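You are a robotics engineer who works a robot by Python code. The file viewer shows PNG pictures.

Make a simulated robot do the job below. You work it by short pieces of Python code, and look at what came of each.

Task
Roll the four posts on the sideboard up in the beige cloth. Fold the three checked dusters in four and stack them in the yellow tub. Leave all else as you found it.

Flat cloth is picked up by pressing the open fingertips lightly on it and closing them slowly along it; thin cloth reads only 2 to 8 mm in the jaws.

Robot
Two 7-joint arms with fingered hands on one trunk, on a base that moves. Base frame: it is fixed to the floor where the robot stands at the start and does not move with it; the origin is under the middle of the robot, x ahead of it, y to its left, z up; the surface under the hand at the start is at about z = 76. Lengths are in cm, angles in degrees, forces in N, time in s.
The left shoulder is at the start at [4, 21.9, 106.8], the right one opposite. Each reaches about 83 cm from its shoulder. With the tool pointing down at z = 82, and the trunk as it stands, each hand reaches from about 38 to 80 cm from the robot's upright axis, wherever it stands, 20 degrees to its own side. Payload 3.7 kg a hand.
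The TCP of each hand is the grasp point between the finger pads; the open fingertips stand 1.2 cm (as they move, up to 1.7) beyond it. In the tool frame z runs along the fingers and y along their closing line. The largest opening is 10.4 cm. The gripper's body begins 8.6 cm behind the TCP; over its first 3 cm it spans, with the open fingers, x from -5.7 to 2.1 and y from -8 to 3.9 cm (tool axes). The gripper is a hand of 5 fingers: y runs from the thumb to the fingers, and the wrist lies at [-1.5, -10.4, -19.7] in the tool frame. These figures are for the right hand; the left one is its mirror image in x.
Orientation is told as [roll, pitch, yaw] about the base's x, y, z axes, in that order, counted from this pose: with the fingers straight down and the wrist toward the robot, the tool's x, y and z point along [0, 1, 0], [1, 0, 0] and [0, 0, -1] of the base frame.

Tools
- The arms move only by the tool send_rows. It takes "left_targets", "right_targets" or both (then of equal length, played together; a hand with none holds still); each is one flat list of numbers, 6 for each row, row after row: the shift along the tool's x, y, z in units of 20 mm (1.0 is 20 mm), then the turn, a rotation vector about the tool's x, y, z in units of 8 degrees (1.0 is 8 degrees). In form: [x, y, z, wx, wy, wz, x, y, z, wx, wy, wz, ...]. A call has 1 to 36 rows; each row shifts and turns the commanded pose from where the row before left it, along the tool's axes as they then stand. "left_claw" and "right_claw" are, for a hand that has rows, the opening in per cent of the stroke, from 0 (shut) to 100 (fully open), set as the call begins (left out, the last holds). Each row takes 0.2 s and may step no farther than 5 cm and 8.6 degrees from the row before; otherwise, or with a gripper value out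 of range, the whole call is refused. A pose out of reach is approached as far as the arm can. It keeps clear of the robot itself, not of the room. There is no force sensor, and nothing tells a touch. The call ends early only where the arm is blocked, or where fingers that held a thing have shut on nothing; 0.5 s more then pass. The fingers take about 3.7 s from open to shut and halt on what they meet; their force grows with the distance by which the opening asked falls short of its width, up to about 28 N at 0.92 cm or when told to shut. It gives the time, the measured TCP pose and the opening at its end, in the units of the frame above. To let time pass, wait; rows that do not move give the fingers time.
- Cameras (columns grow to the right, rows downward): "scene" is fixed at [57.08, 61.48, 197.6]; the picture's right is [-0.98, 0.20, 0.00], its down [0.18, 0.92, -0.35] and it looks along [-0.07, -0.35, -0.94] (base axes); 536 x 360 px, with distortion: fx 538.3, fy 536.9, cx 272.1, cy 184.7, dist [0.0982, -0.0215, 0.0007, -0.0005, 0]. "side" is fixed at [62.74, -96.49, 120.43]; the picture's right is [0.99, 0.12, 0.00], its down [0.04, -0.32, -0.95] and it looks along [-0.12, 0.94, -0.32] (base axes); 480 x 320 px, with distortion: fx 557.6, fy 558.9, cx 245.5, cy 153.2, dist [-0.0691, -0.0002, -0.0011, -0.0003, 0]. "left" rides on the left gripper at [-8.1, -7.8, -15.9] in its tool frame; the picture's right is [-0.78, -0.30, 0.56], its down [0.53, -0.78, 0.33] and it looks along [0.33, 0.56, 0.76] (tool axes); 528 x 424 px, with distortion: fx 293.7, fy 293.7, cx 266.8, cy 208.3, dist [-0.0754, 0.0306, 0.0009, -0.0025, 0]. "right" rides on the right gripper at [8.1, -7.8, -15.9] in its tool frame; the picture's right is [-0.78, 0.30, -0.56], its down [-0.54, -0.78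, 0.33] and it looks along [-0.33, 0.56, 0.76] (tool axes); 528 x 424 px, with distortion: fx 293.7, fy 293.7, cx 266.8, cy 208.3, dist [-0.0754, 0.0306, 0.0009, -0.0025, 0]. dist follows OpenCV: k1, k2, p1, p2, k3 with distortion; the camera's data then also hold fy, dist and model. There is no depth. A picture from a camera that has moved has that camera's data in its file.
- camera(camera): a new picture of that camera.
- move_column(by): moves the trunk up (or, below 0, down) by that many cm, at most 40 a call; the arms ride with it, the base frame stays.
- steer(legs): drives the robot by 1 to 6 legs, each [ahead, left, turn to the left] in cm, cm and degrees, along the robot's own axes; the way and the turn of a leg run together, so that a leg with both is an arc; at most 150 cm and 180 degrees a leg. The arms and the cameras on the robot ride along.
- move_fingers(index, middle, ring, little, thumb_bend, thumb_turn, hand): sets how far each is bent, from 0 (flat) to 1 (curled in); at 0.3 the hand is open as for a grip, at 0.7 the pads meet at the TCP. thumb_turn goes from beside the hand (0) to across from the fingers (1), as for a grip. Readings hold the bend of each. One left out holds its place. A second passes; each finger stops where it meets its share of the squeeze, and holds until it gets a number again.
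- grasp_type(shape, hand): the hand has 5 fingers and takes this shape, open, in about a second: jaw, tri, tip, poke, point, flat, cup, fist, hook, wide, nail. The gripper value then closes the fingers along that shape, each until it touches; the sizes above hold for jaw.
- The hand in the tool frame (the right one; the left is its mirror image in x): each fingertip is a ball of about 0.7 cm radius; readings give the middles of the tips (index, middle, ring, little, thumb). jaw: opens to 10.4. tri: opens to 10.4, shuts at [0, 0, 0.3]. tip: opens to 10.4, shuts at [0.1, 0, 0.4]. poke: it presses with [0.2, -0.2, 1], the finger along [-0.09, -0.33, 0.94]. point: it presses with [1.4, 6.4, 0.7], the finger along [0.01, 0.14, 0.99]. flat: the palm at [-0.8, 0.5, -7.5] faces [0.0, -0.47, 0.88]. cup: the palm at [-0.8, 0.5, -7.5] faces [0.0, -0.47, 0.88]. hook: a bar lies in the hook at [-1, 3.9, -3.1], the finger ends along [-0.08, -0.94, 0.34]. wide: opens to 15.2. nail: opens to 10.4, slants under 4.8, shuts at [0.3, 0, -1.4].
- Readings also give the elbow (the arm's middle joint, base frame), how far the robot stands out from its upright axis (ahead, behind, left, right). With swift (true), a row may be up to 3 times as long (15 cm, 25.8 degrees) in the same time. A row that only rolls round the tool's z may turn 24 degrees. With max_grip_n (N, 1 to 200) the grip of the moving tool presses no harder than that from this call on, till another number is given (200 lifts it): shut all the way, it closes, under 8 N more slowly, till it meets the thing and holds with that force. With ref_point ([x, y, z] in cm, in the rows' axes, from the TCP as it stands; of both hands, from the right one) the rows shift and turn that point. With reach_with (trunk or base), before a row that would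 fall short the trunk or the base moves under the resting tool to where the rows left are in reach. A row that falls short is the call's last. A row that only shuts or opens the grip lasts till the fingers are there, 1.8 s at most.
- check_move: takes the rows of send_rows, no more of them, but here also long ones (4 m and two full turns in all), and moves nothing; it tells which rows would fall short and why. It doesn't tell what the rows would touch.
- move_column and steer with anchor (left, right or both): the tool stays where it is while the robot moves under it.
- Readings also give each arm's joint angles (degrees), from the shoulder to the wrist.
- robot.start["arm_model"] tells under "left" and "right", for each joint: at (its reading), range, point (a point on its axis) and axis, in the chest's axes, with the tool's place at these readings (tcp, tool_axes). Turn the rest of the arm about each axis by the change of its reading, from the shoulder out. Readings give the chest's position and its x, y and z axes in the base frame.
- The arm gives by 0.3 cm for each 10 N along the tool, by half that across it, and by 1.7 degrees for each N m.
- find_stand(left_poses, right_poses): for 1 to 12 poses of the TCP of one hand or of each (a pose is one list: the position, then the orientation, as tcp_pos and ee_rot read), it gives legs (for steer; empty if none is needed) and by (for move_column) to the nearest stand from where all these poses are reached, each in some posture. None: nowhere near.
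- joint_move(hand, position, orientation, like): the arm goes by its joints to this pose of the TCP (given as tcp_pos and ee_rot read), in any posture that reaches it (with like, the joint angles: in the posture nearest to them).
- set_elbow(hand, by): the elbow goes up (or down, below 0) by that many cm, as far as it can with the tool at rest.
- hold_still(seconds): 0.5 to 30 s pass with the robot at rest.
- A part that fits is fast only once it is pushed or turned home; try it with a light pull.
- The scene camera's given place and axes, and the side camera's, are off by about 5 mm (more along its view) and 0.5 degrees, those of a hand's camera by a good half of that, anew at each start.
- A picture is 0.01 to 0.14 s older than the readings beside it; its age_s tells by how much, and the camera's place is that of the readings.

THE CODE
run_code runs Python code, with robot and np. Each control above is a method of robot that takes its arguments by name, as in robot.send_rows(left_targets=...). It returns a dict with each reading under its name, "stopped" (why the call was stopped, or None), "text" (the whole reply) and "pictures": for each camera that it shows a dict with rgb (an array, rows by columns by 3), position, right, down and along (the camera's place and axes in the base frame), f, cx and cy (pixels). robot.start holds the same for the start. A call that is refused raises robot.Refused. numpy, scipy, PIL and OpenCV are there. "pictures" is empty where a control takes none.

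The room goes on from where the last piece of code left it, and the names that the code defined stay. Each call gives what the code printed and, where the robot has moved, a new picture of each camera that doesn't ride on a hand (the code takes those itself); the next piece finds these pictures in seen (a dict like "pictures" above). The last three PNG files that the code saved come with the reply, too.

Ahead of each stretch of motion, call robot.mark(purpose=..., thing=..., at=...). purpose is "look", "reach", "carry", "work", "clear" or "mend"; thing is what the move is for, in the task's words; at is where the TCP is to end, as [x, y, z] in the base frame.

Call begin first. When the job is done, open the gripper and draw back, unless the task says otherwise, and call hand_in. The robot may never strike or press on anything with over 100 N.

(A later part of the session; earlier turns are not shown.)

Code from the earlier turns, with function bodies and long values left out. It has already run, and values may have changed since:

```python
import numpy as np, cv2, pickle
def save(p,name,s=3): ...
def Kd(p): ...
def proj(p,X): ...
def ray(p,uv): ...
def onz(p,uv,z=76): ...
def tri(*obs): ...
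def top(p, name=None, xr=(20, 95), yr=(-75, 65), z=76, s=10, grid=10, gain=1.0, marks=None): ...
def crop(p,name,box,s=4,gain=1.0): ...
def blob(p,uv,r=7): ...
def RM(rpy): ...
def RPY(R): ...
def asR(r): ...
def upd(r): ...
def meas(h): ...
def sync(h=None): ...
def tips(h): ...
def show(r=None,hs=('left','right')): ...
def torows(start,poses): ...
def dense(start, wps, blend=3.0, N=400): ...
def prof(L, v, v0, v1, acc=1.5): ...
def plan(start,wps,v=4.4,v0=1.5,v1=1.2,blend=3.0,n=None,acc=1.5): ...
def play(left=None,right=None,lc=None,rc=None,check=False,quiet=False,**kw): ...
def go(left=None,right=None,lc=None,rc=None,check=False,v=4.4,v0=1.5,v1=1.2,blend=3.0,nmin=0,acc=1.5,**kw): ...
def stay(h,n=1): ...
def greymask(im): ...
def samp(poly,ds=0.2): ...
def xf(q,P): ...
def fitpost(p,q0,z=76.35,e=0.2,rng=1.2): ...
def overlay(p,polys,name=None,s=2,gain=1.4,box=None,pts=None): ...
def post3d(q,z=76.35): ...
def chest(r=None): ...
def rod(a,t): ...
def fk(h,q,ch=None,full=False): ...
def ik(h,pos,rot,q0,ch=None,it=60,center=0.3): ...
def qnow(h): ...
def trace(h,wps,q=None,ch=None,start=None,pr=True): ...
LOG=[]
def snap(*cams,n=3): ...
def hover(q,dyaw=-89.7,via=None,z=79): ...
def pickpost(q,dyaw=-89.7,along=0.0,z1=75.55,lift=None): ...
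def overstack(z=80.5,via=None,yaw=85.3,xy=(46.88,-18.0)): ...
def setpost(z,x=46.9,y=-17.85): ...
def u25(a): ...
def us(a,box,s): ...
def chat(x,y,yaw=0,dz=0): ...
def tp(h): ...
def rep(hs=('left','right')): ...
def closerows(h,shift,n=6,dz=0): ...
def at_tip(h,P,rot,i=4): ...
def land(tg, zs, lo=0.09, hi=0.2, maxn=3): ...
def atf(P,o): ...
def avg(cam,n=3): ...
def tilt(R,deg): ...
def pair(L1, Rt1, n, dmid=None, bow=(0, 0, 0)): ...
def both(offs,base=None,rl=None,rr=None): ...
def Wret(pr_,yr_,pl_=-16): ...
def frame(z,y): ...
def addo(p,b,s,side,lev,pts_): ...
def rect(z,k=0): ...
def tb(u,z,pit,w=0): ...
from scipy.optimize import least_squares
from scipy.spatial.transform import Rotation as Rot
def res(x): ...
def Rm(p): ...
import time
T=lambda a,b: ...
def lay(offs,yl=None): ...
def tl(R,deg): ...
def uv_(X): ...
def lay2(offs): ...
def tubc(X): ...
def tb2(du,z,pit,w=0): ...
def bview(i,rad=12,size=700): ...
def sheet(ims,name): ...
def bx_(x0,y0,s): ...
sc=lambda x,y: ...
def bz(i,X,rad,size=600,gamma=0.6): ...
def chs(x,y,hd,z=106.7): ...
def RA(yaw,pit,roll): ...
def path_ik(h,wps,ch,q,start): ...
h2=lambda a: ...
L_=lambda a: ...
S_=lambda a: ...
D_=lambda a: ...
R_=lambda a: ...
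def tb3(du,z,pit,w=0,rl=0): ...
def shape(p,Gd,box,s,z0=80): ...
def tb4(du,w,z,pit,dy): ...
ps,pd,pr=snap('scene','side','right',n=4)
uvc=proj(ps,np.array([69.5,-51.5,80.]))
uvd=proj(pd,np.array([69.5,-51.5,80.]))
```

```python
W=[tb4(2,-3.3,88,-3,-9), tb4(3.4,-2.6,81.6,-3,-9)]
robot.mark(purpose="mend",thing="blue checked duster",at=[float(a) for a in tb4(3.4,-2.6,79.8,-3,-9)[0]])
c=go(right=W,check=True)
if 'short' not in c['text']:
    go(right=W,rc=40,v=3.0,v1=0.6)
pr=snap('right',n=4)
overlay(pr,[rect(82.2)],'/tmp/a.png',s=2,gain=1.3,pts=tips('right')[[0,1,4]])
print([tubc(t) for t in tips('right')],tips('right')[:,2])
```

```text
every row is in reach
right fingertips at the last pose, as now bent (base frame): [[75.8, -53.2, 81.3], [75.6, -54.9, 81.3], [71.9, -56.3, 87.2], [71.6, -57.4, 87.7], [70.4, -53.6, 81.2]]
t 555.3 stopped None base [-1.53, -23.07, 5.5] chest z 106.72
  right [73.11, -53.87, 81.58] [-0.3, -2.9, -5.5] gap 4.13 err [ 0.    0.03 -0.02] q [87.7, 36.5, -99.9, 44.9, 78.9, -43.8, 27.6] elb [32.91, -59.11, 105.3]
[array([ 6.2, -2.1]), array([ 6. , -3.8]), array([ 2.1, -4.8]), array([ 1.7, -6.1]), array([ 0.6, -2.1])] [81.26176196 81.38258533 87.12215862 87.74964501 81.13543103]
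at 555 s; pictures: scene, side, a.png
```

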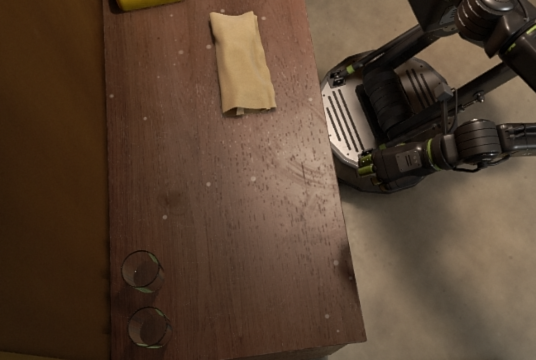

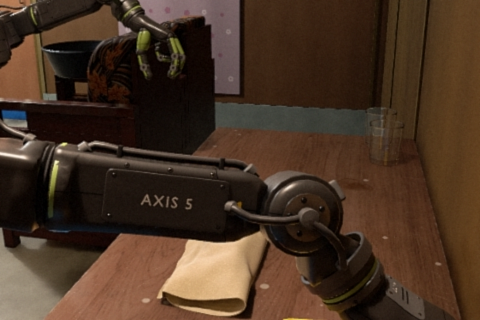

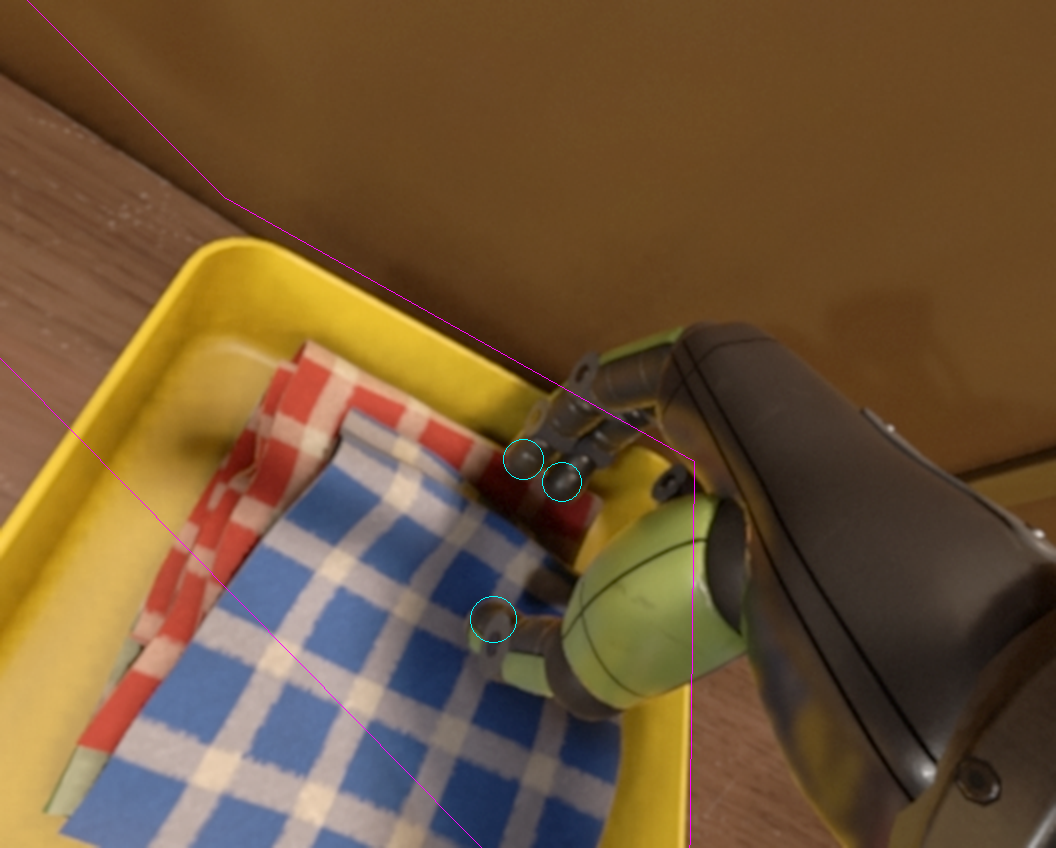

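```python
prs=[l[1] for l in LOG if l[0]=='right'][-2:]
pA,pB=prs
crop(pB,'/tmp/a.png',(120,150,340,370),5,1.4)
crop(pA,'/tmp/b.png',(160,160,290,290),8,1.4)
```

```text
at 555 s; pictures: a.png, b.png
```

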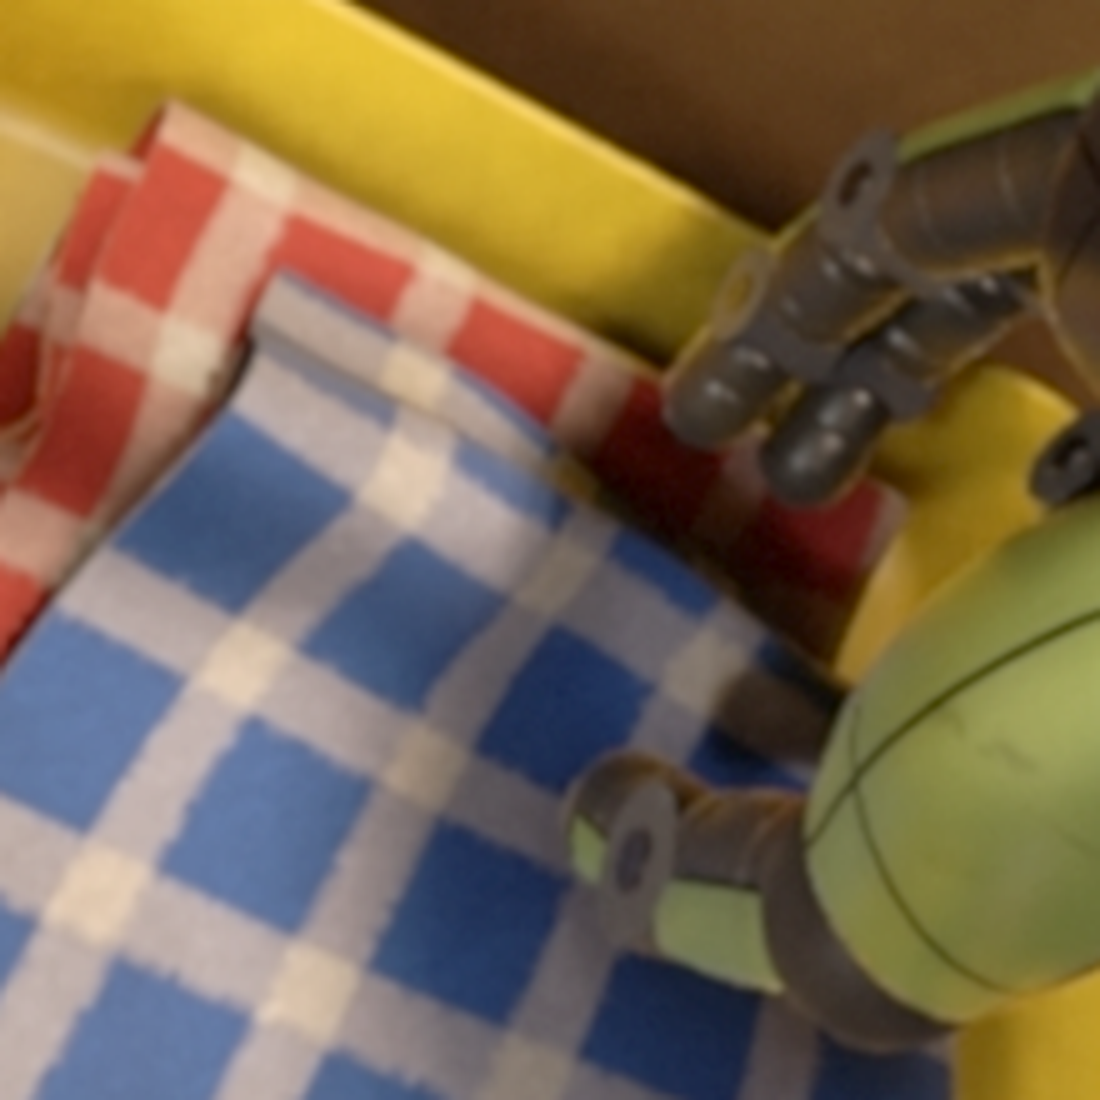

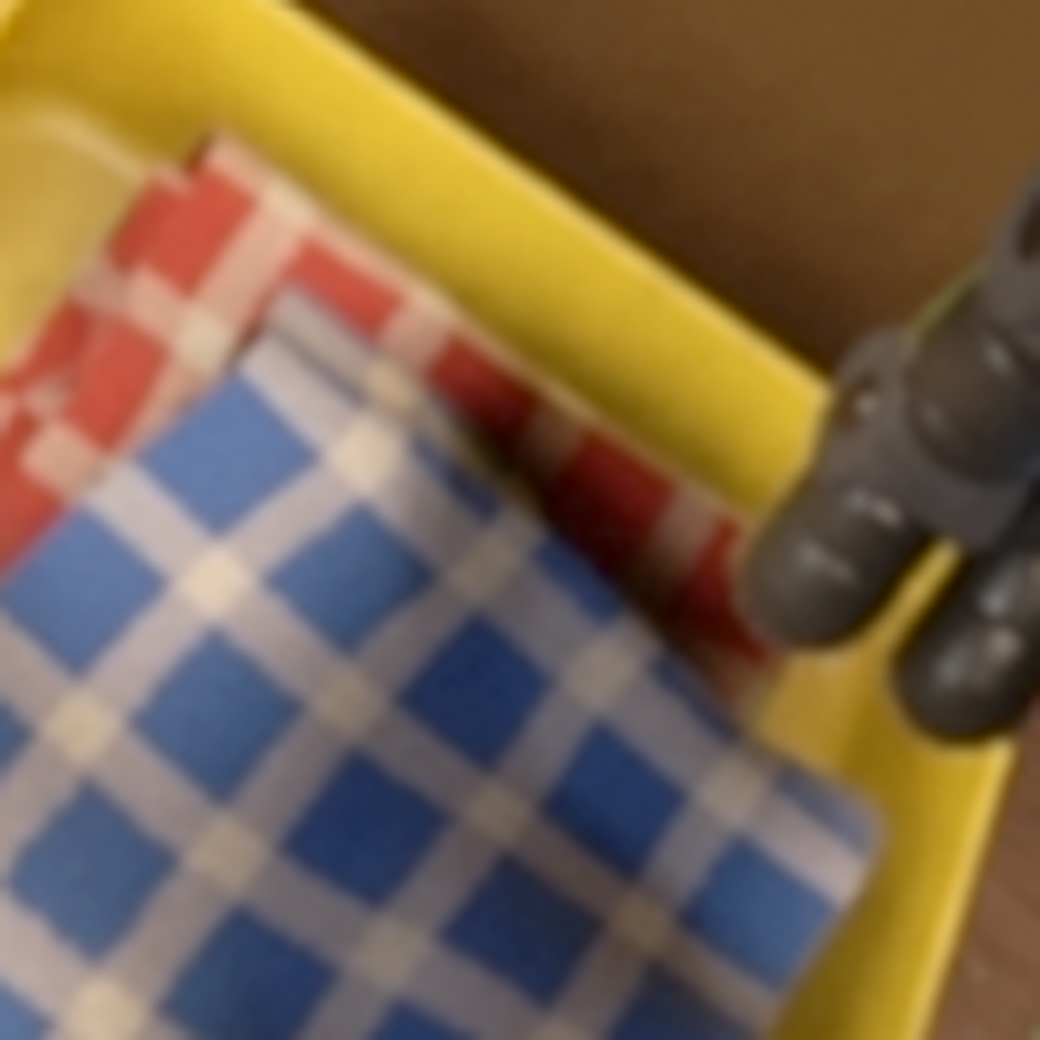

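```python
bB=(120,150,340,370); bA=(160,160,290,290)
prs_={'b11':((405,480),(370,455)),'b12':((552,575),(483,572)),'b13':((700,672),(600,675)),'b21':((245,665),(217,578)),'b22':((427,765),(345,698)),'b31':((100,895),(82,725)),'b32':((315,992),(228,855)),'b33':((515,1075),(395,950)),
'b01':((418,378),(392,385)),'r1':((265,178),(285,210)),'r2':((442,270),(425,310)),'r11':((187,355),(200,340)),'rc':((170,102),(220,132)),'bc':((283,272),(290,290))}
for k,(b,a) in prs_.items():
    X,e=tri((pB,us(b,bB,5)),(pA,us(a,bA,8))); print(k,tubc(X),X[2],e)
Gd={(1,1):(405,480),(1,2):(552,575),(1,3):(700,672),(2,1):(245,665),(2,2):(427,765),(3,1):(100,895),(3,2):(315,992),(3,3):(515,1075)}
shape(pB,Gd,bB,5)
```

```text
b11 [2.3 2.5] 83.95 [0.22, 0.22]
b12 [ 2.9 -0.4] 81.6 [0.24, 0.24]
b13 [ 2.6 -2.8] 81.39 [0.27, 0.27]
b21 [0.3 3.2] 82.55 [0.07, 0.07]
b22 [0.2 0.6] 81.33 [0.12, 0.12]
b31 [-1.9  3.6] 81.19 [0.01, 0.01]
b32 [-2.2  0.8] 80.27 [0.07, 0.07]
b33 [-2.5 -1.7] 80.68 [0.24, 0.24]
b01 [3.5 2.6] 83.74 [0.23, 0.23]
r1 [0.1 6. ] 91.09 [0.11, 0.11]
r2 [5.6 2.4] 82.67 [0.25, 0.25]
r11 [2.  5.2] 84.83 [0.01, 0.01]
rc [-3.4  7.1] 96.49 [0.19, 0.19]
bc [2.5 4.8] 86.05 [0.12, 0.12]
(1, 1) [3.3 1.9] 81.4
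(1, 2) [ 3.3 -0.8] 80.2
(1, 3) [ 3.  -3.7] 79.6
(2, 1) [1.1 2.6] 79.6
(2, 2) [ 0.8 -0.3] 78.9
(3, 1) [-1.6  3. ] 78.5
(3, 2) [-2.1  0.2] 78.3
(3, 3) [-2.5 -2.7] 78.3
rms 0.03
at 555 s; pictures: none, as the robot has not moved
```

```python
go(right=[tb4(3.1,-2.3,79.6,-3,-9)],v=1.0,v0=0.6,v1=0.4,acc=0.4)
play(right=stay('right',9),rc=0,max_grip_n=10)
pr=snap('right',n=4)
crop(pr,'/tmp/a.png',(100,150,360,410),4,1.4)
print([tubc(t) for t in tips('right')],tips('right')[:,2])
```

```text
t 556.6 stopped None base [-1.53, -23.07, 5.5] chest z 106.72
  right [72.81, -53.64, 79.53] [-0.3, -2.9, -5.4] gap 4.13 err [ 0.02 -0.03 -0.07] q [85.6, 36.5, -100.0, 45.4, 77.5, -42.0, 29.3] elb [32.78, -59.1, 104.38]
t 560.7 stopped None base [-1.53, -23.07, 5.5] chest z 106.72
  right [72.81, -53.65, 79.57] [-0.3, -2.8, -5.5] gap 0.0 err [ 0.02 -0.04 -0.03] q [85.7, 36.5, -100.0, 45.4, 77.5, -42.0, 29.3] elb [32.78, -59.1, 104.38]
[array([ 3.6, -1.4]), array([ 3.4, -2.9]), array([ 1.9, -4.6]), array([ 1.7, -5.9]), array([ 2. , -2.1])] [79.23857948 79.06918849 86.13781293 86.54538484 79.14167018]
at 561 s; pictures: scene, side, a.png
```

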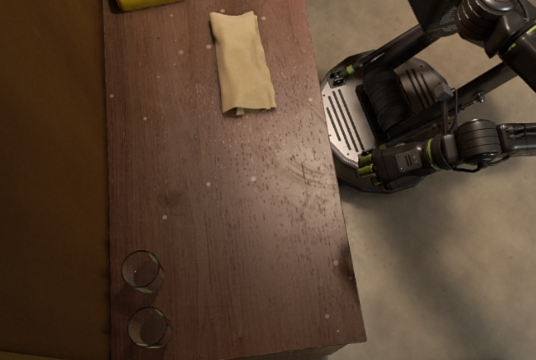

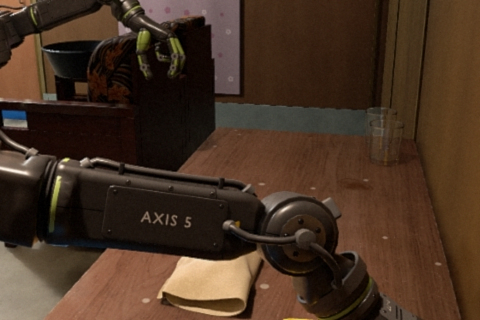

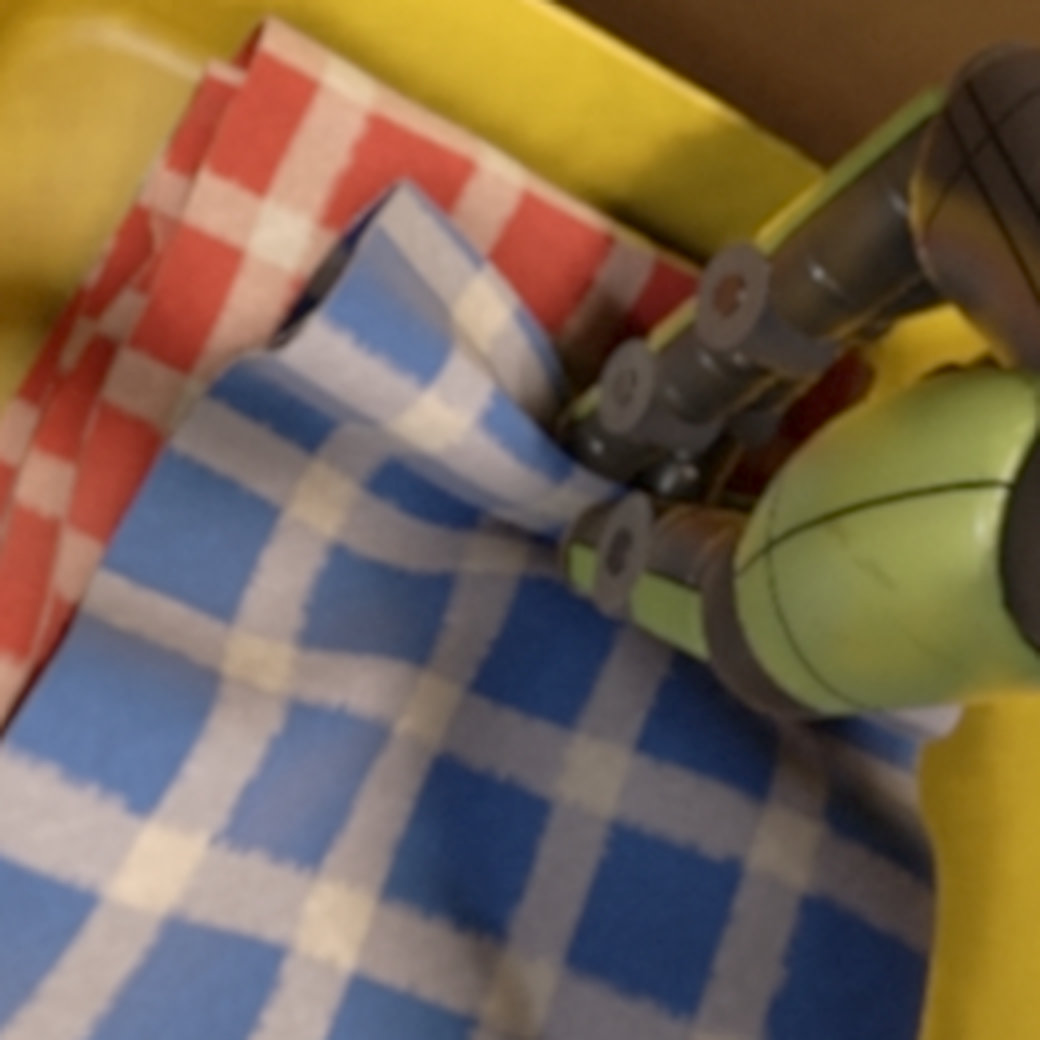

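```python
robot.mark(purpose="mend",thing="blue checked duster",at=[float(a) for a in tb4(0,-1.5,97,-3,-9)[0]])
go(right=[tb4(2.2,-2.1,84.5,-3,-9)],v=1.2,v0=0.6,v1=1.0,acc=0.4)
pr=snap('right',n=3)
crop(pr,'/tmp/a.png',(100,150,360,410),4,1.4)
```

```text
t 562.1 stopped None base [-1.53, -23.07, 5.5] chest z 106.78
  right [71.87, -53.47, 84.48] [-0.3, -2.9, -5.5] gap 0.0 err [-0.01 -0.   -0.02] q [91.9, 40.1, -101.7, 52.9, 77.0, -46.9, 32.4] elb [32.01, -60.8, 107.31]
at 562 s; pictures: scene, side, a.png
```

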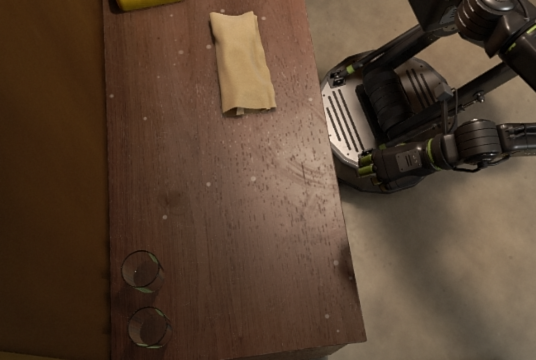

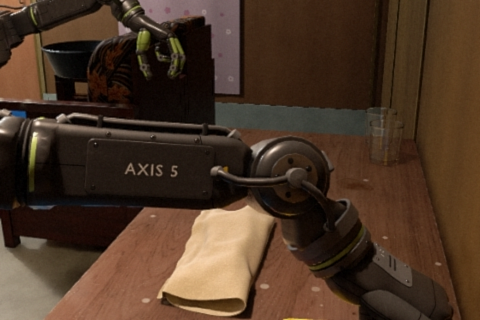

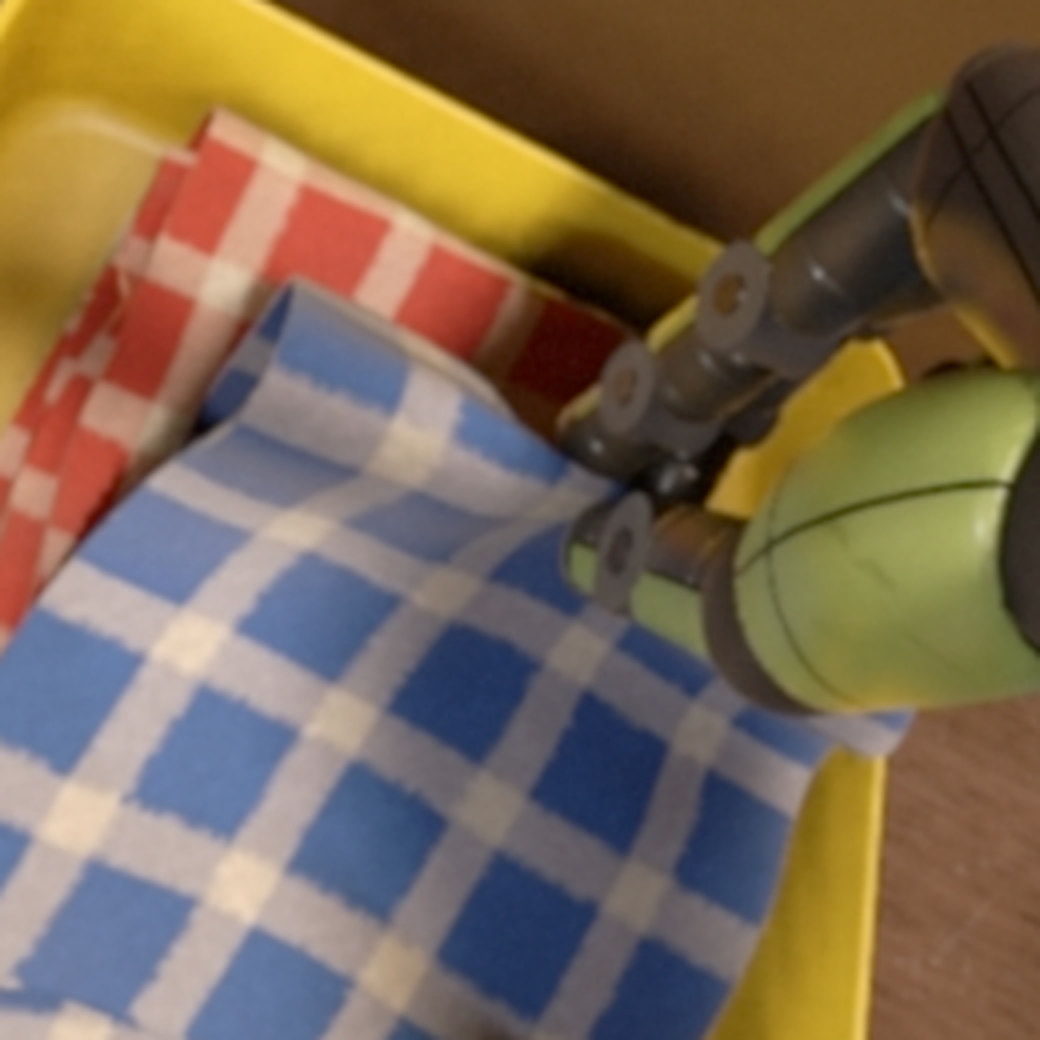

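```python
W=[tb4(0.2,-1.8,89,-3,-9),tb4(-3,-1.2,94.5,-2,-9),tb4(-6,0,100.5,-1,-9)]
robot.mark(purpose="mend",thing="blue checked duster",at=[float(a) for a in W[-1][0]])
c=go(right=W,check=True)
if 'short' not in c['text']:
    go(right=W,v=2.0,v0=1.0,v1=0.8,acc=0.5)
pr,pd=snap('right','side',n=3)
crop(pr,'/tmp/a.png',(60,130,360,424),3.5,1.4)
crop(pd,'/tmp/b.png',(160,100,480,320),3.2,1.4)
```

```text
every row is in reach
right fingertips at the last pose, as now bent (base frame): [[63.9, -51.0, 100.1], [63.8, -52.5, 100.0], [62.8, -54.3, 107.1], [62.5, -55.4, 107.5], [62.4, -51.6, 100.1]]
t 564.7 stopped None base [-1.53, -23.07, 5.5] chest z 106.7
  right [63.56, -51.8, 100.47] [-0.2, -1.1, -5.8] gap 0.0 err [-0.01  0.05 -0.03] q [112.5, 50.5, -100.8, 76.9, 78.7, -69.6, 39.6] elb [27.0, -65.6, 114.7]
at 566 s; pictures: scene, side, a.png, b.png
```

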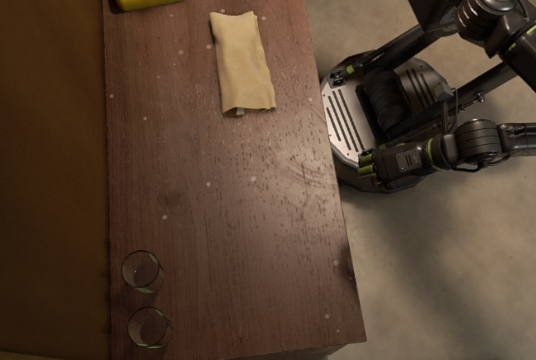

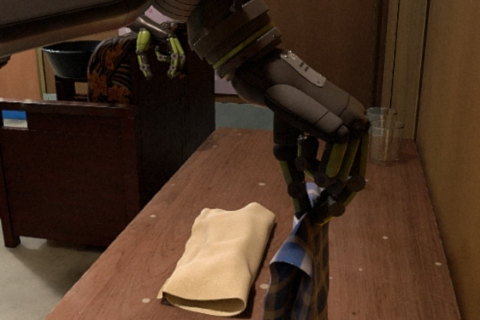

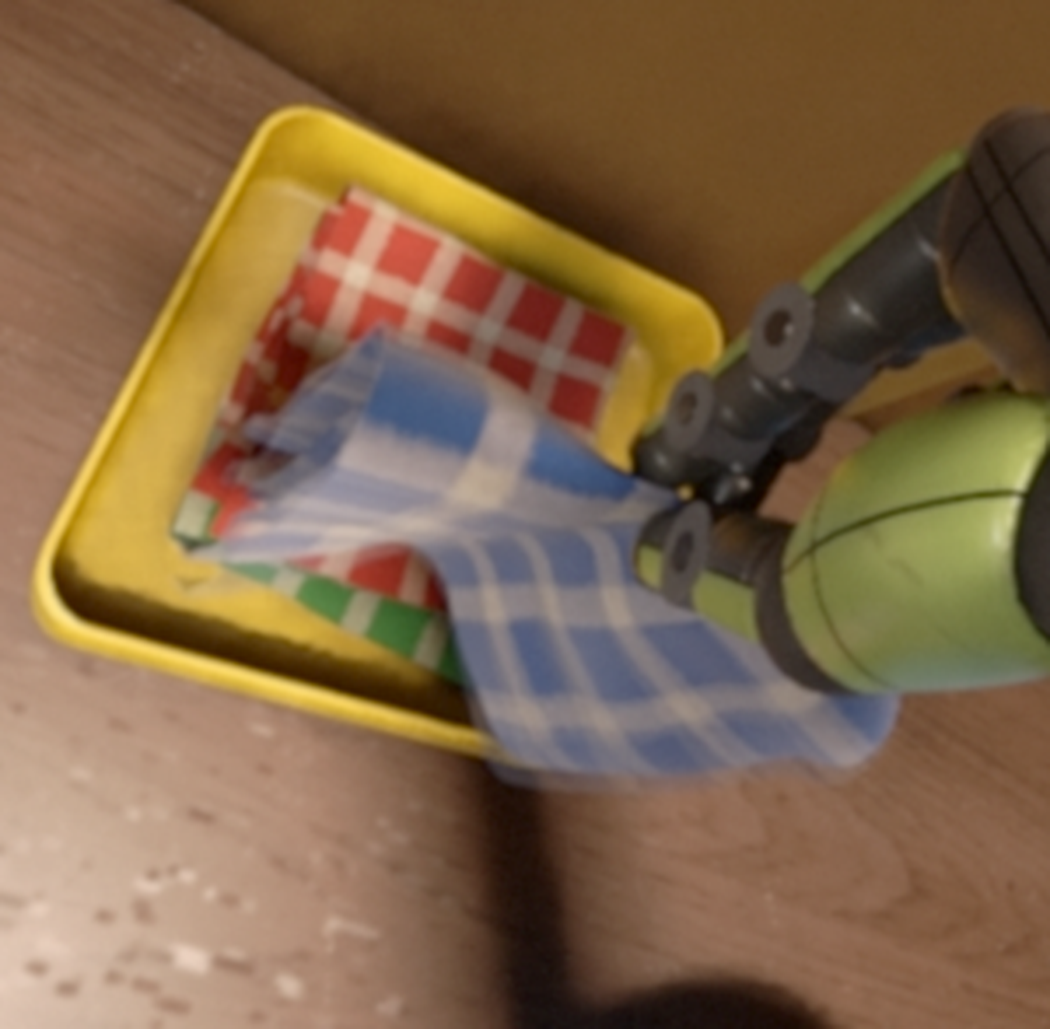

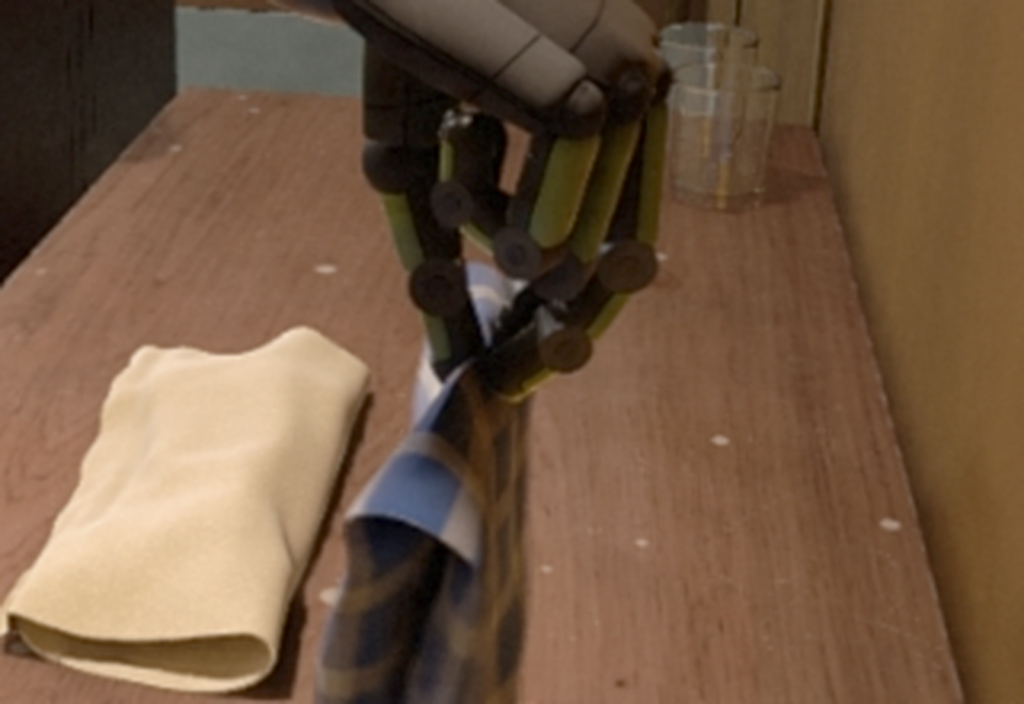

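```python
time.sleep(2.5)
pr,pd,pl=snap('right','side','left',n=2)
crop(pr,'/tmp/a.png',(60,130,360,424),3.5,1.4)
crop(pd,'/tmp/b.png',(220,150,400,320),5,1.6)
crop(pl,'/tmp/c.png',(0,0,528,424),2,1.4)
```

```text
at 566 s; pictures: a.png, b.png, c.png
```

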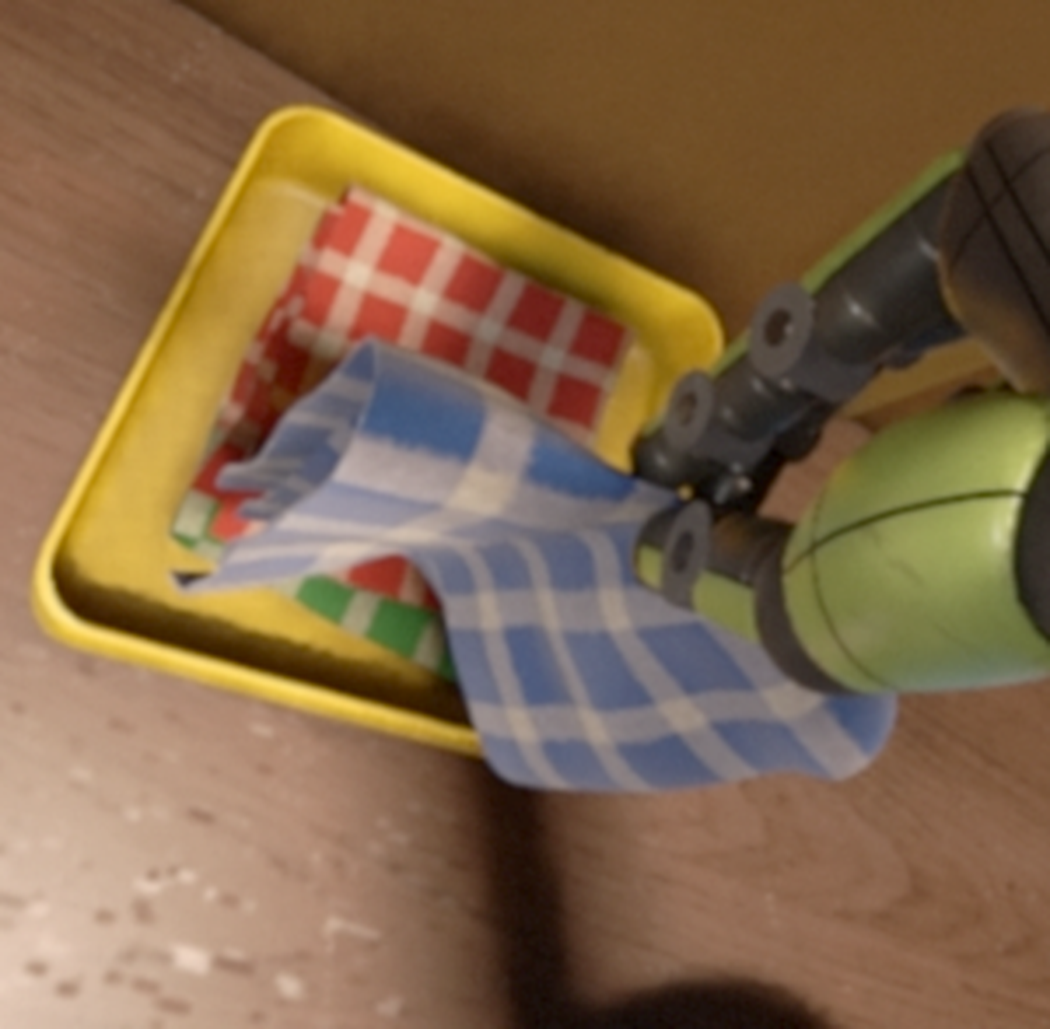

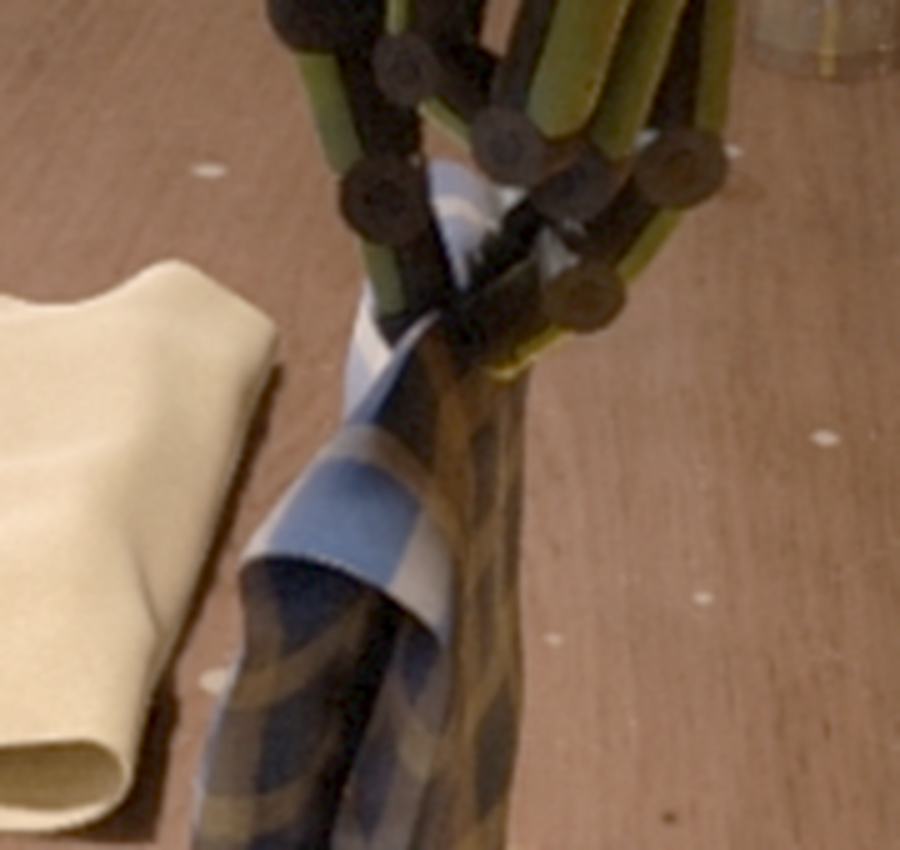

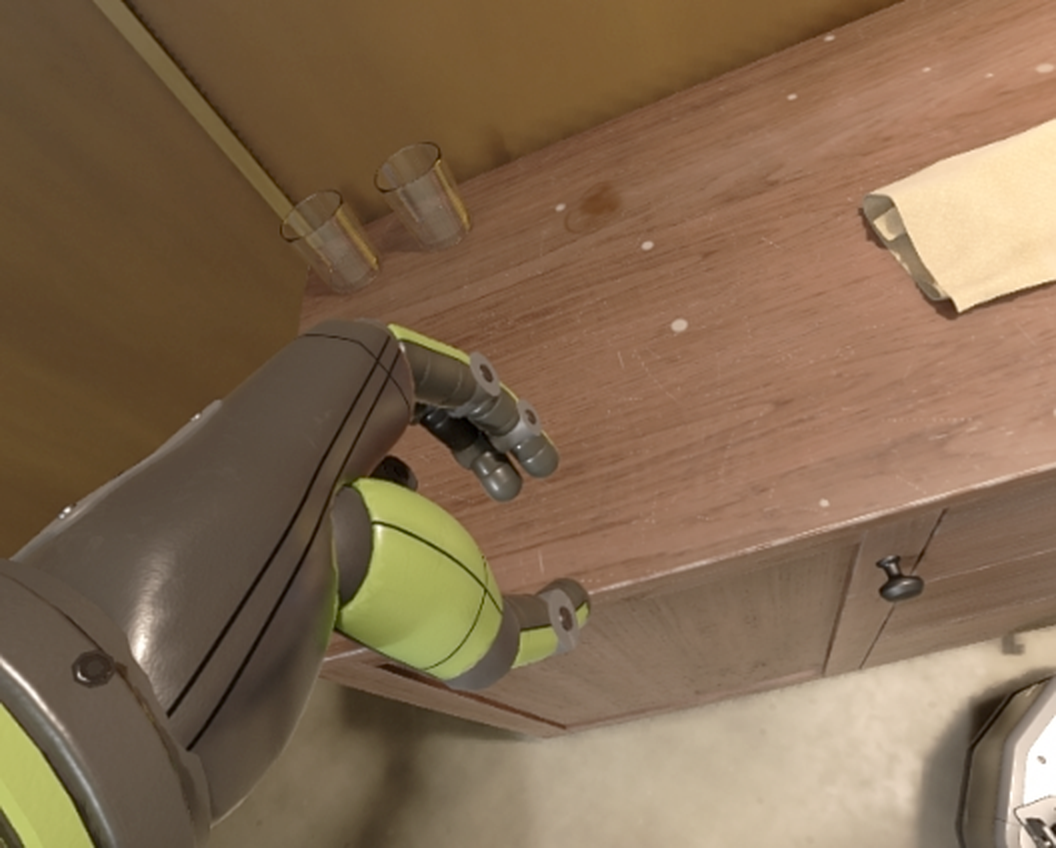

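```python
W=[(np.array([54,-34,103.]),RM([0,-2,-14]))]
robot.mark(purpose="mend",thing="blue checked duster",at=[54,-34,103])
c=go(right=W,check=True)
if 'short' not in c['text']:
    go(right=W,v=2.4,v0=0.6,v1=0.4,acc=0.5)
time.sleep(2.5)
pr,pd,ps=snap('right','side','scene',n=2)
crop(pr,'/tmp/a.png',(60,130,360,424),3.5,1.4)
u=proj(pd,np.array([54,-34,96.]));crop(pd,'/tmp/b.png',(int(u[0]-80),int(u[1]-90),int(u[0]+80),int(u[1]+90)),5.5,1.7)
u=proj(ps,np.array([54,-34,96.]));print(u)
```

```text
every row is in reach
right fingertips at the last pose, as now bent (base frame): [[54.5, -33.1, 102.6], [54.1, -34.6, 102.5], [52.8, -36.2, 109.6], [52.4, -37.3, 110.0], [52.9, -33.6, 102.5]]
t 569.1 stopped None base [-1.53, -23.07, 5.5] chest z 106.69
  right [53.98, -33.89, 102.94] [-0.2, -1.8, -13.8] gap 0.0 err [-0.02  0.11 -0.06] q [119.0, 35.8, -99.6, 98.8, 75.9, -87.8, 80.4] elb [29.9, -59.01, 119.51]
[204.88530006 -36.66288195]
at 570 s; pictures: scene, side, a.png, b.png
```

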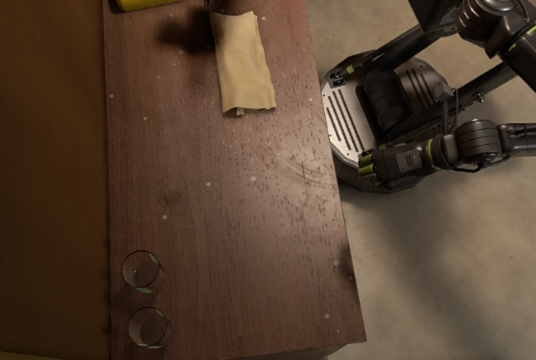

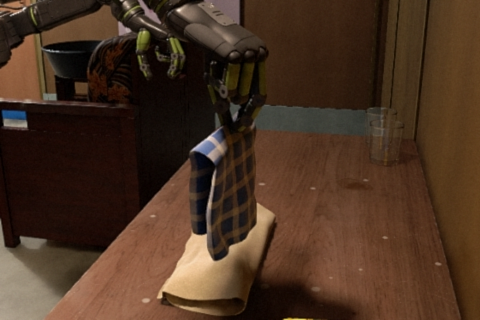

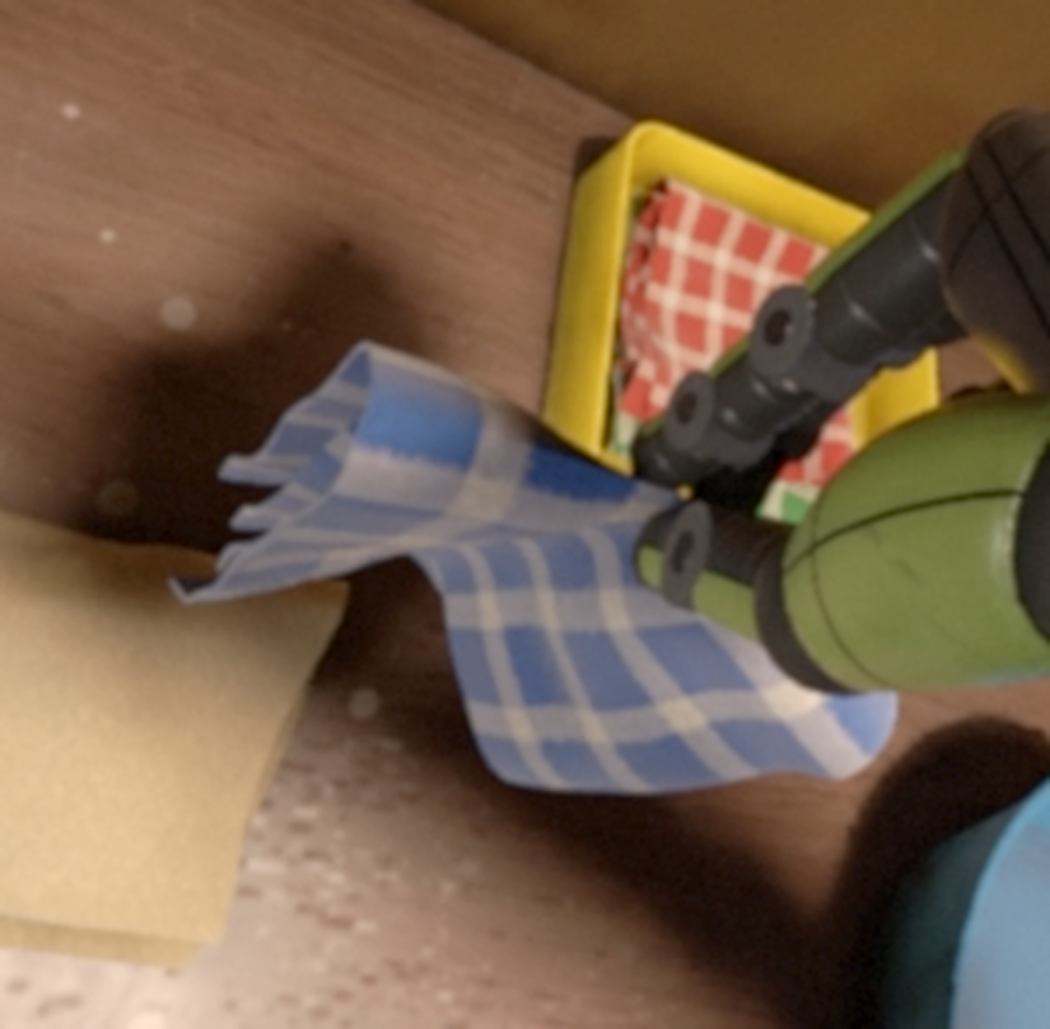

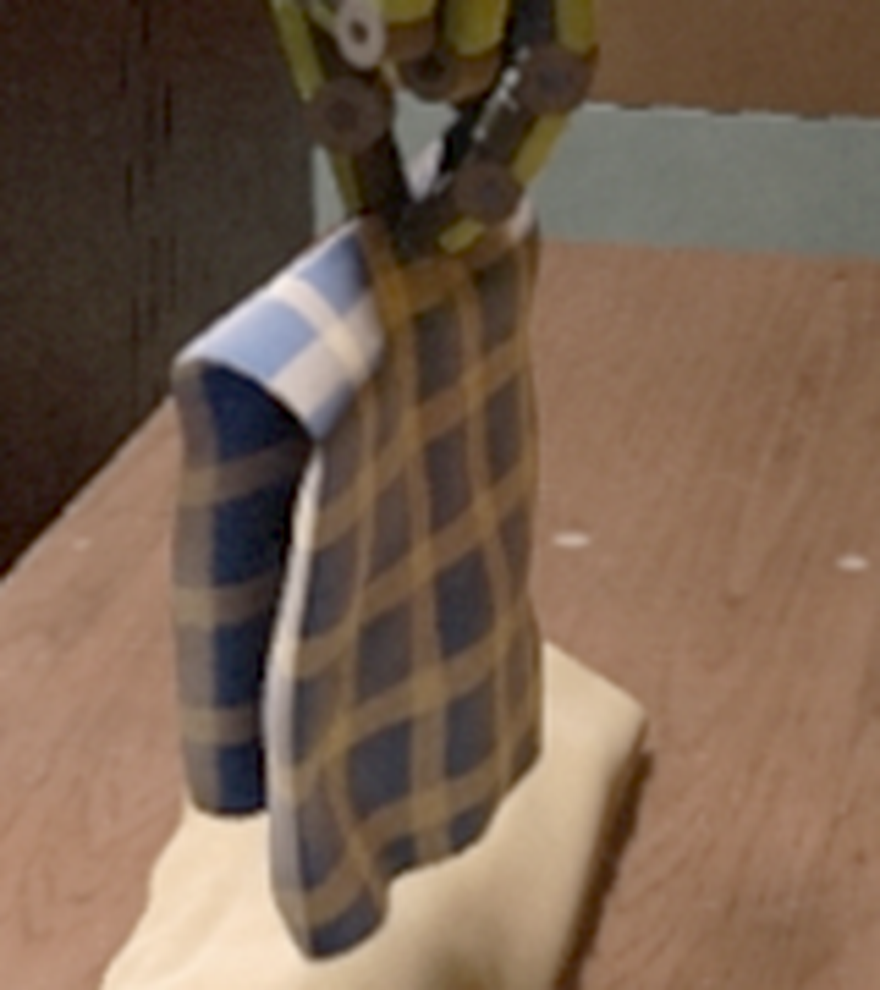

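```python
u=proj(pd,np.array([54,-34,96.])); bD=(int(u[0]-80),int(u[1]-90),int(u[0]+80),int(u[1]+90)); bR=(60,130,360,424)
Pc,Rc=meas('right')[0],meas('right')[1]
Rh=Rot.from_euler('z',-14,degrees=True).as_matrix()
def loc(X): return ((X-Pc)@Rh).round(1)
for k,(a,b) in {'near fold corner':((505,775),(205,808)),'loop fold end':((885,745),(185,365)),'loop open end':((365,345),(430,150)),'far open corner':((220,472),(540,752)),
   'nstripe1':((548,782),(200,725)),'nstripe2':((632,790),(200,605)),'nstripe3':((735,778),(200,482))}.items():
    X,e=tri((pr,us(a,bR,3.5)),(pd,us(b,bD,5.5))); print(k,loc(X),e)
def shp(p,Gd,box,s,d0):
    ks=list(Gd); cam=np.array(p['position']); ds=[ray(p,us(Gd[k],box,s))[0] for k in ks]
    def f(t):
        X={k:cam+d*ti for k,d,ti in zip(ks,ds,t)}; r=[]
        for (i,j) in ks:
            for (a,b,L) in [(1,0,2.92),(0,1,2.92),(1,1,4.12),(1,-1,4.12)]:
                if (i+a,j+b) in X: r.append(np.linalg.norm(X[i,j]-X[i+a,j+b])-L)
        return r
    s_=least_squares(f,np.array([d0(k) for k in ks]))
    for k,d,ti in zip(ks,ds,s_.x): print(k,loc(cam+d*ti))
    print('rms',np.sqrt(np.mean(s_.fun**2)).round(2))
crop(pr,'/tmp/a.png',(100,215,330,370),4.8,1.2)
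crop(pd,'/tmp/b.png',(180,110,270,265),7,2.0)
print(bD)
```

```text
near fold corner [ -4.1  -3.9 -13.5] [0.1, 0.1]
loop fold end [-2.4 -7.1 -1.9] [0.22, 0.22]
loop open end [-1.9  6.3 -0.4] [0.94, 0.94]
far open corner [  0.2   6.7 -16.1] [0.34, 0.34]
nstripe1 [ -4.1  -4.2 -11.3] [0.02, 0.02]
nstripe2 [-3.8 -4.8 -8.2] [0.15, 0.15]
nstripe3 [-3.3 -5.6 -5.1] [0.11, 0.11]
(158, 86, 318, 266)
at 570 s; pictures: a.png, b.png
```

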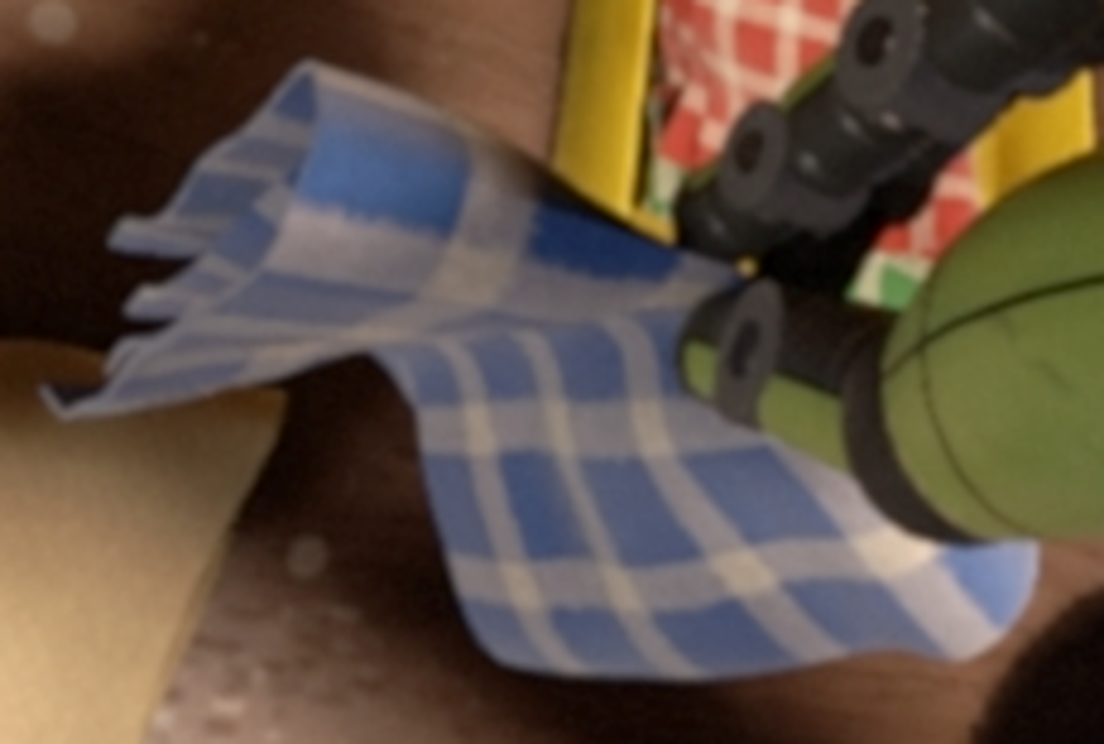

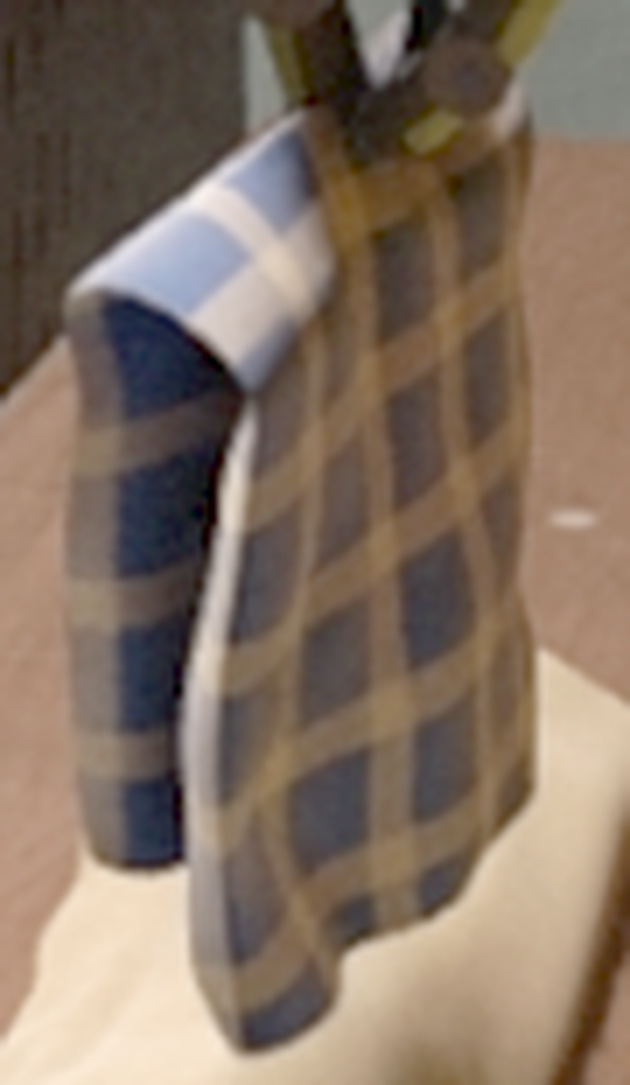

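```python
def tb5(du,z,pit,w=0,dy=2): return tb4(du,w,z,pit,dy)
W1=[tb5(-14.5,99.5,-2,7,-6),tb5(-13.2,94.4,0,0.3),tb5(-9.5,93.0,3,0),tb5(-5.5,91.8,5,0),tb5(-2.5,89.8,4,0)]
W2=[tb5(1.0,86.6,0,0),tb5(3.5,84.1,-4,0),tb5(5.0,82.6,-7,0)]
c=go(right=W1+W2,check=True,v=2.2,v0=0.6,v1=0.5,acc=0.5,blend=2.0)
overlay(pr,[rect(82.2)],'/tmp/a.png',s=2,gain=1.3)
```

```text
every row is in reach
right fingertips at the last pose, as now bent (base frame): [[74.8, -50.2, 82.2], [75.0, -51.7, 82.1], [73.6, -53.8, 89.1], [73.6, -55.0, 89.5], [73.4, -51.2, 82.0]]
at 570 s; pictures: scene, side, a.png
```

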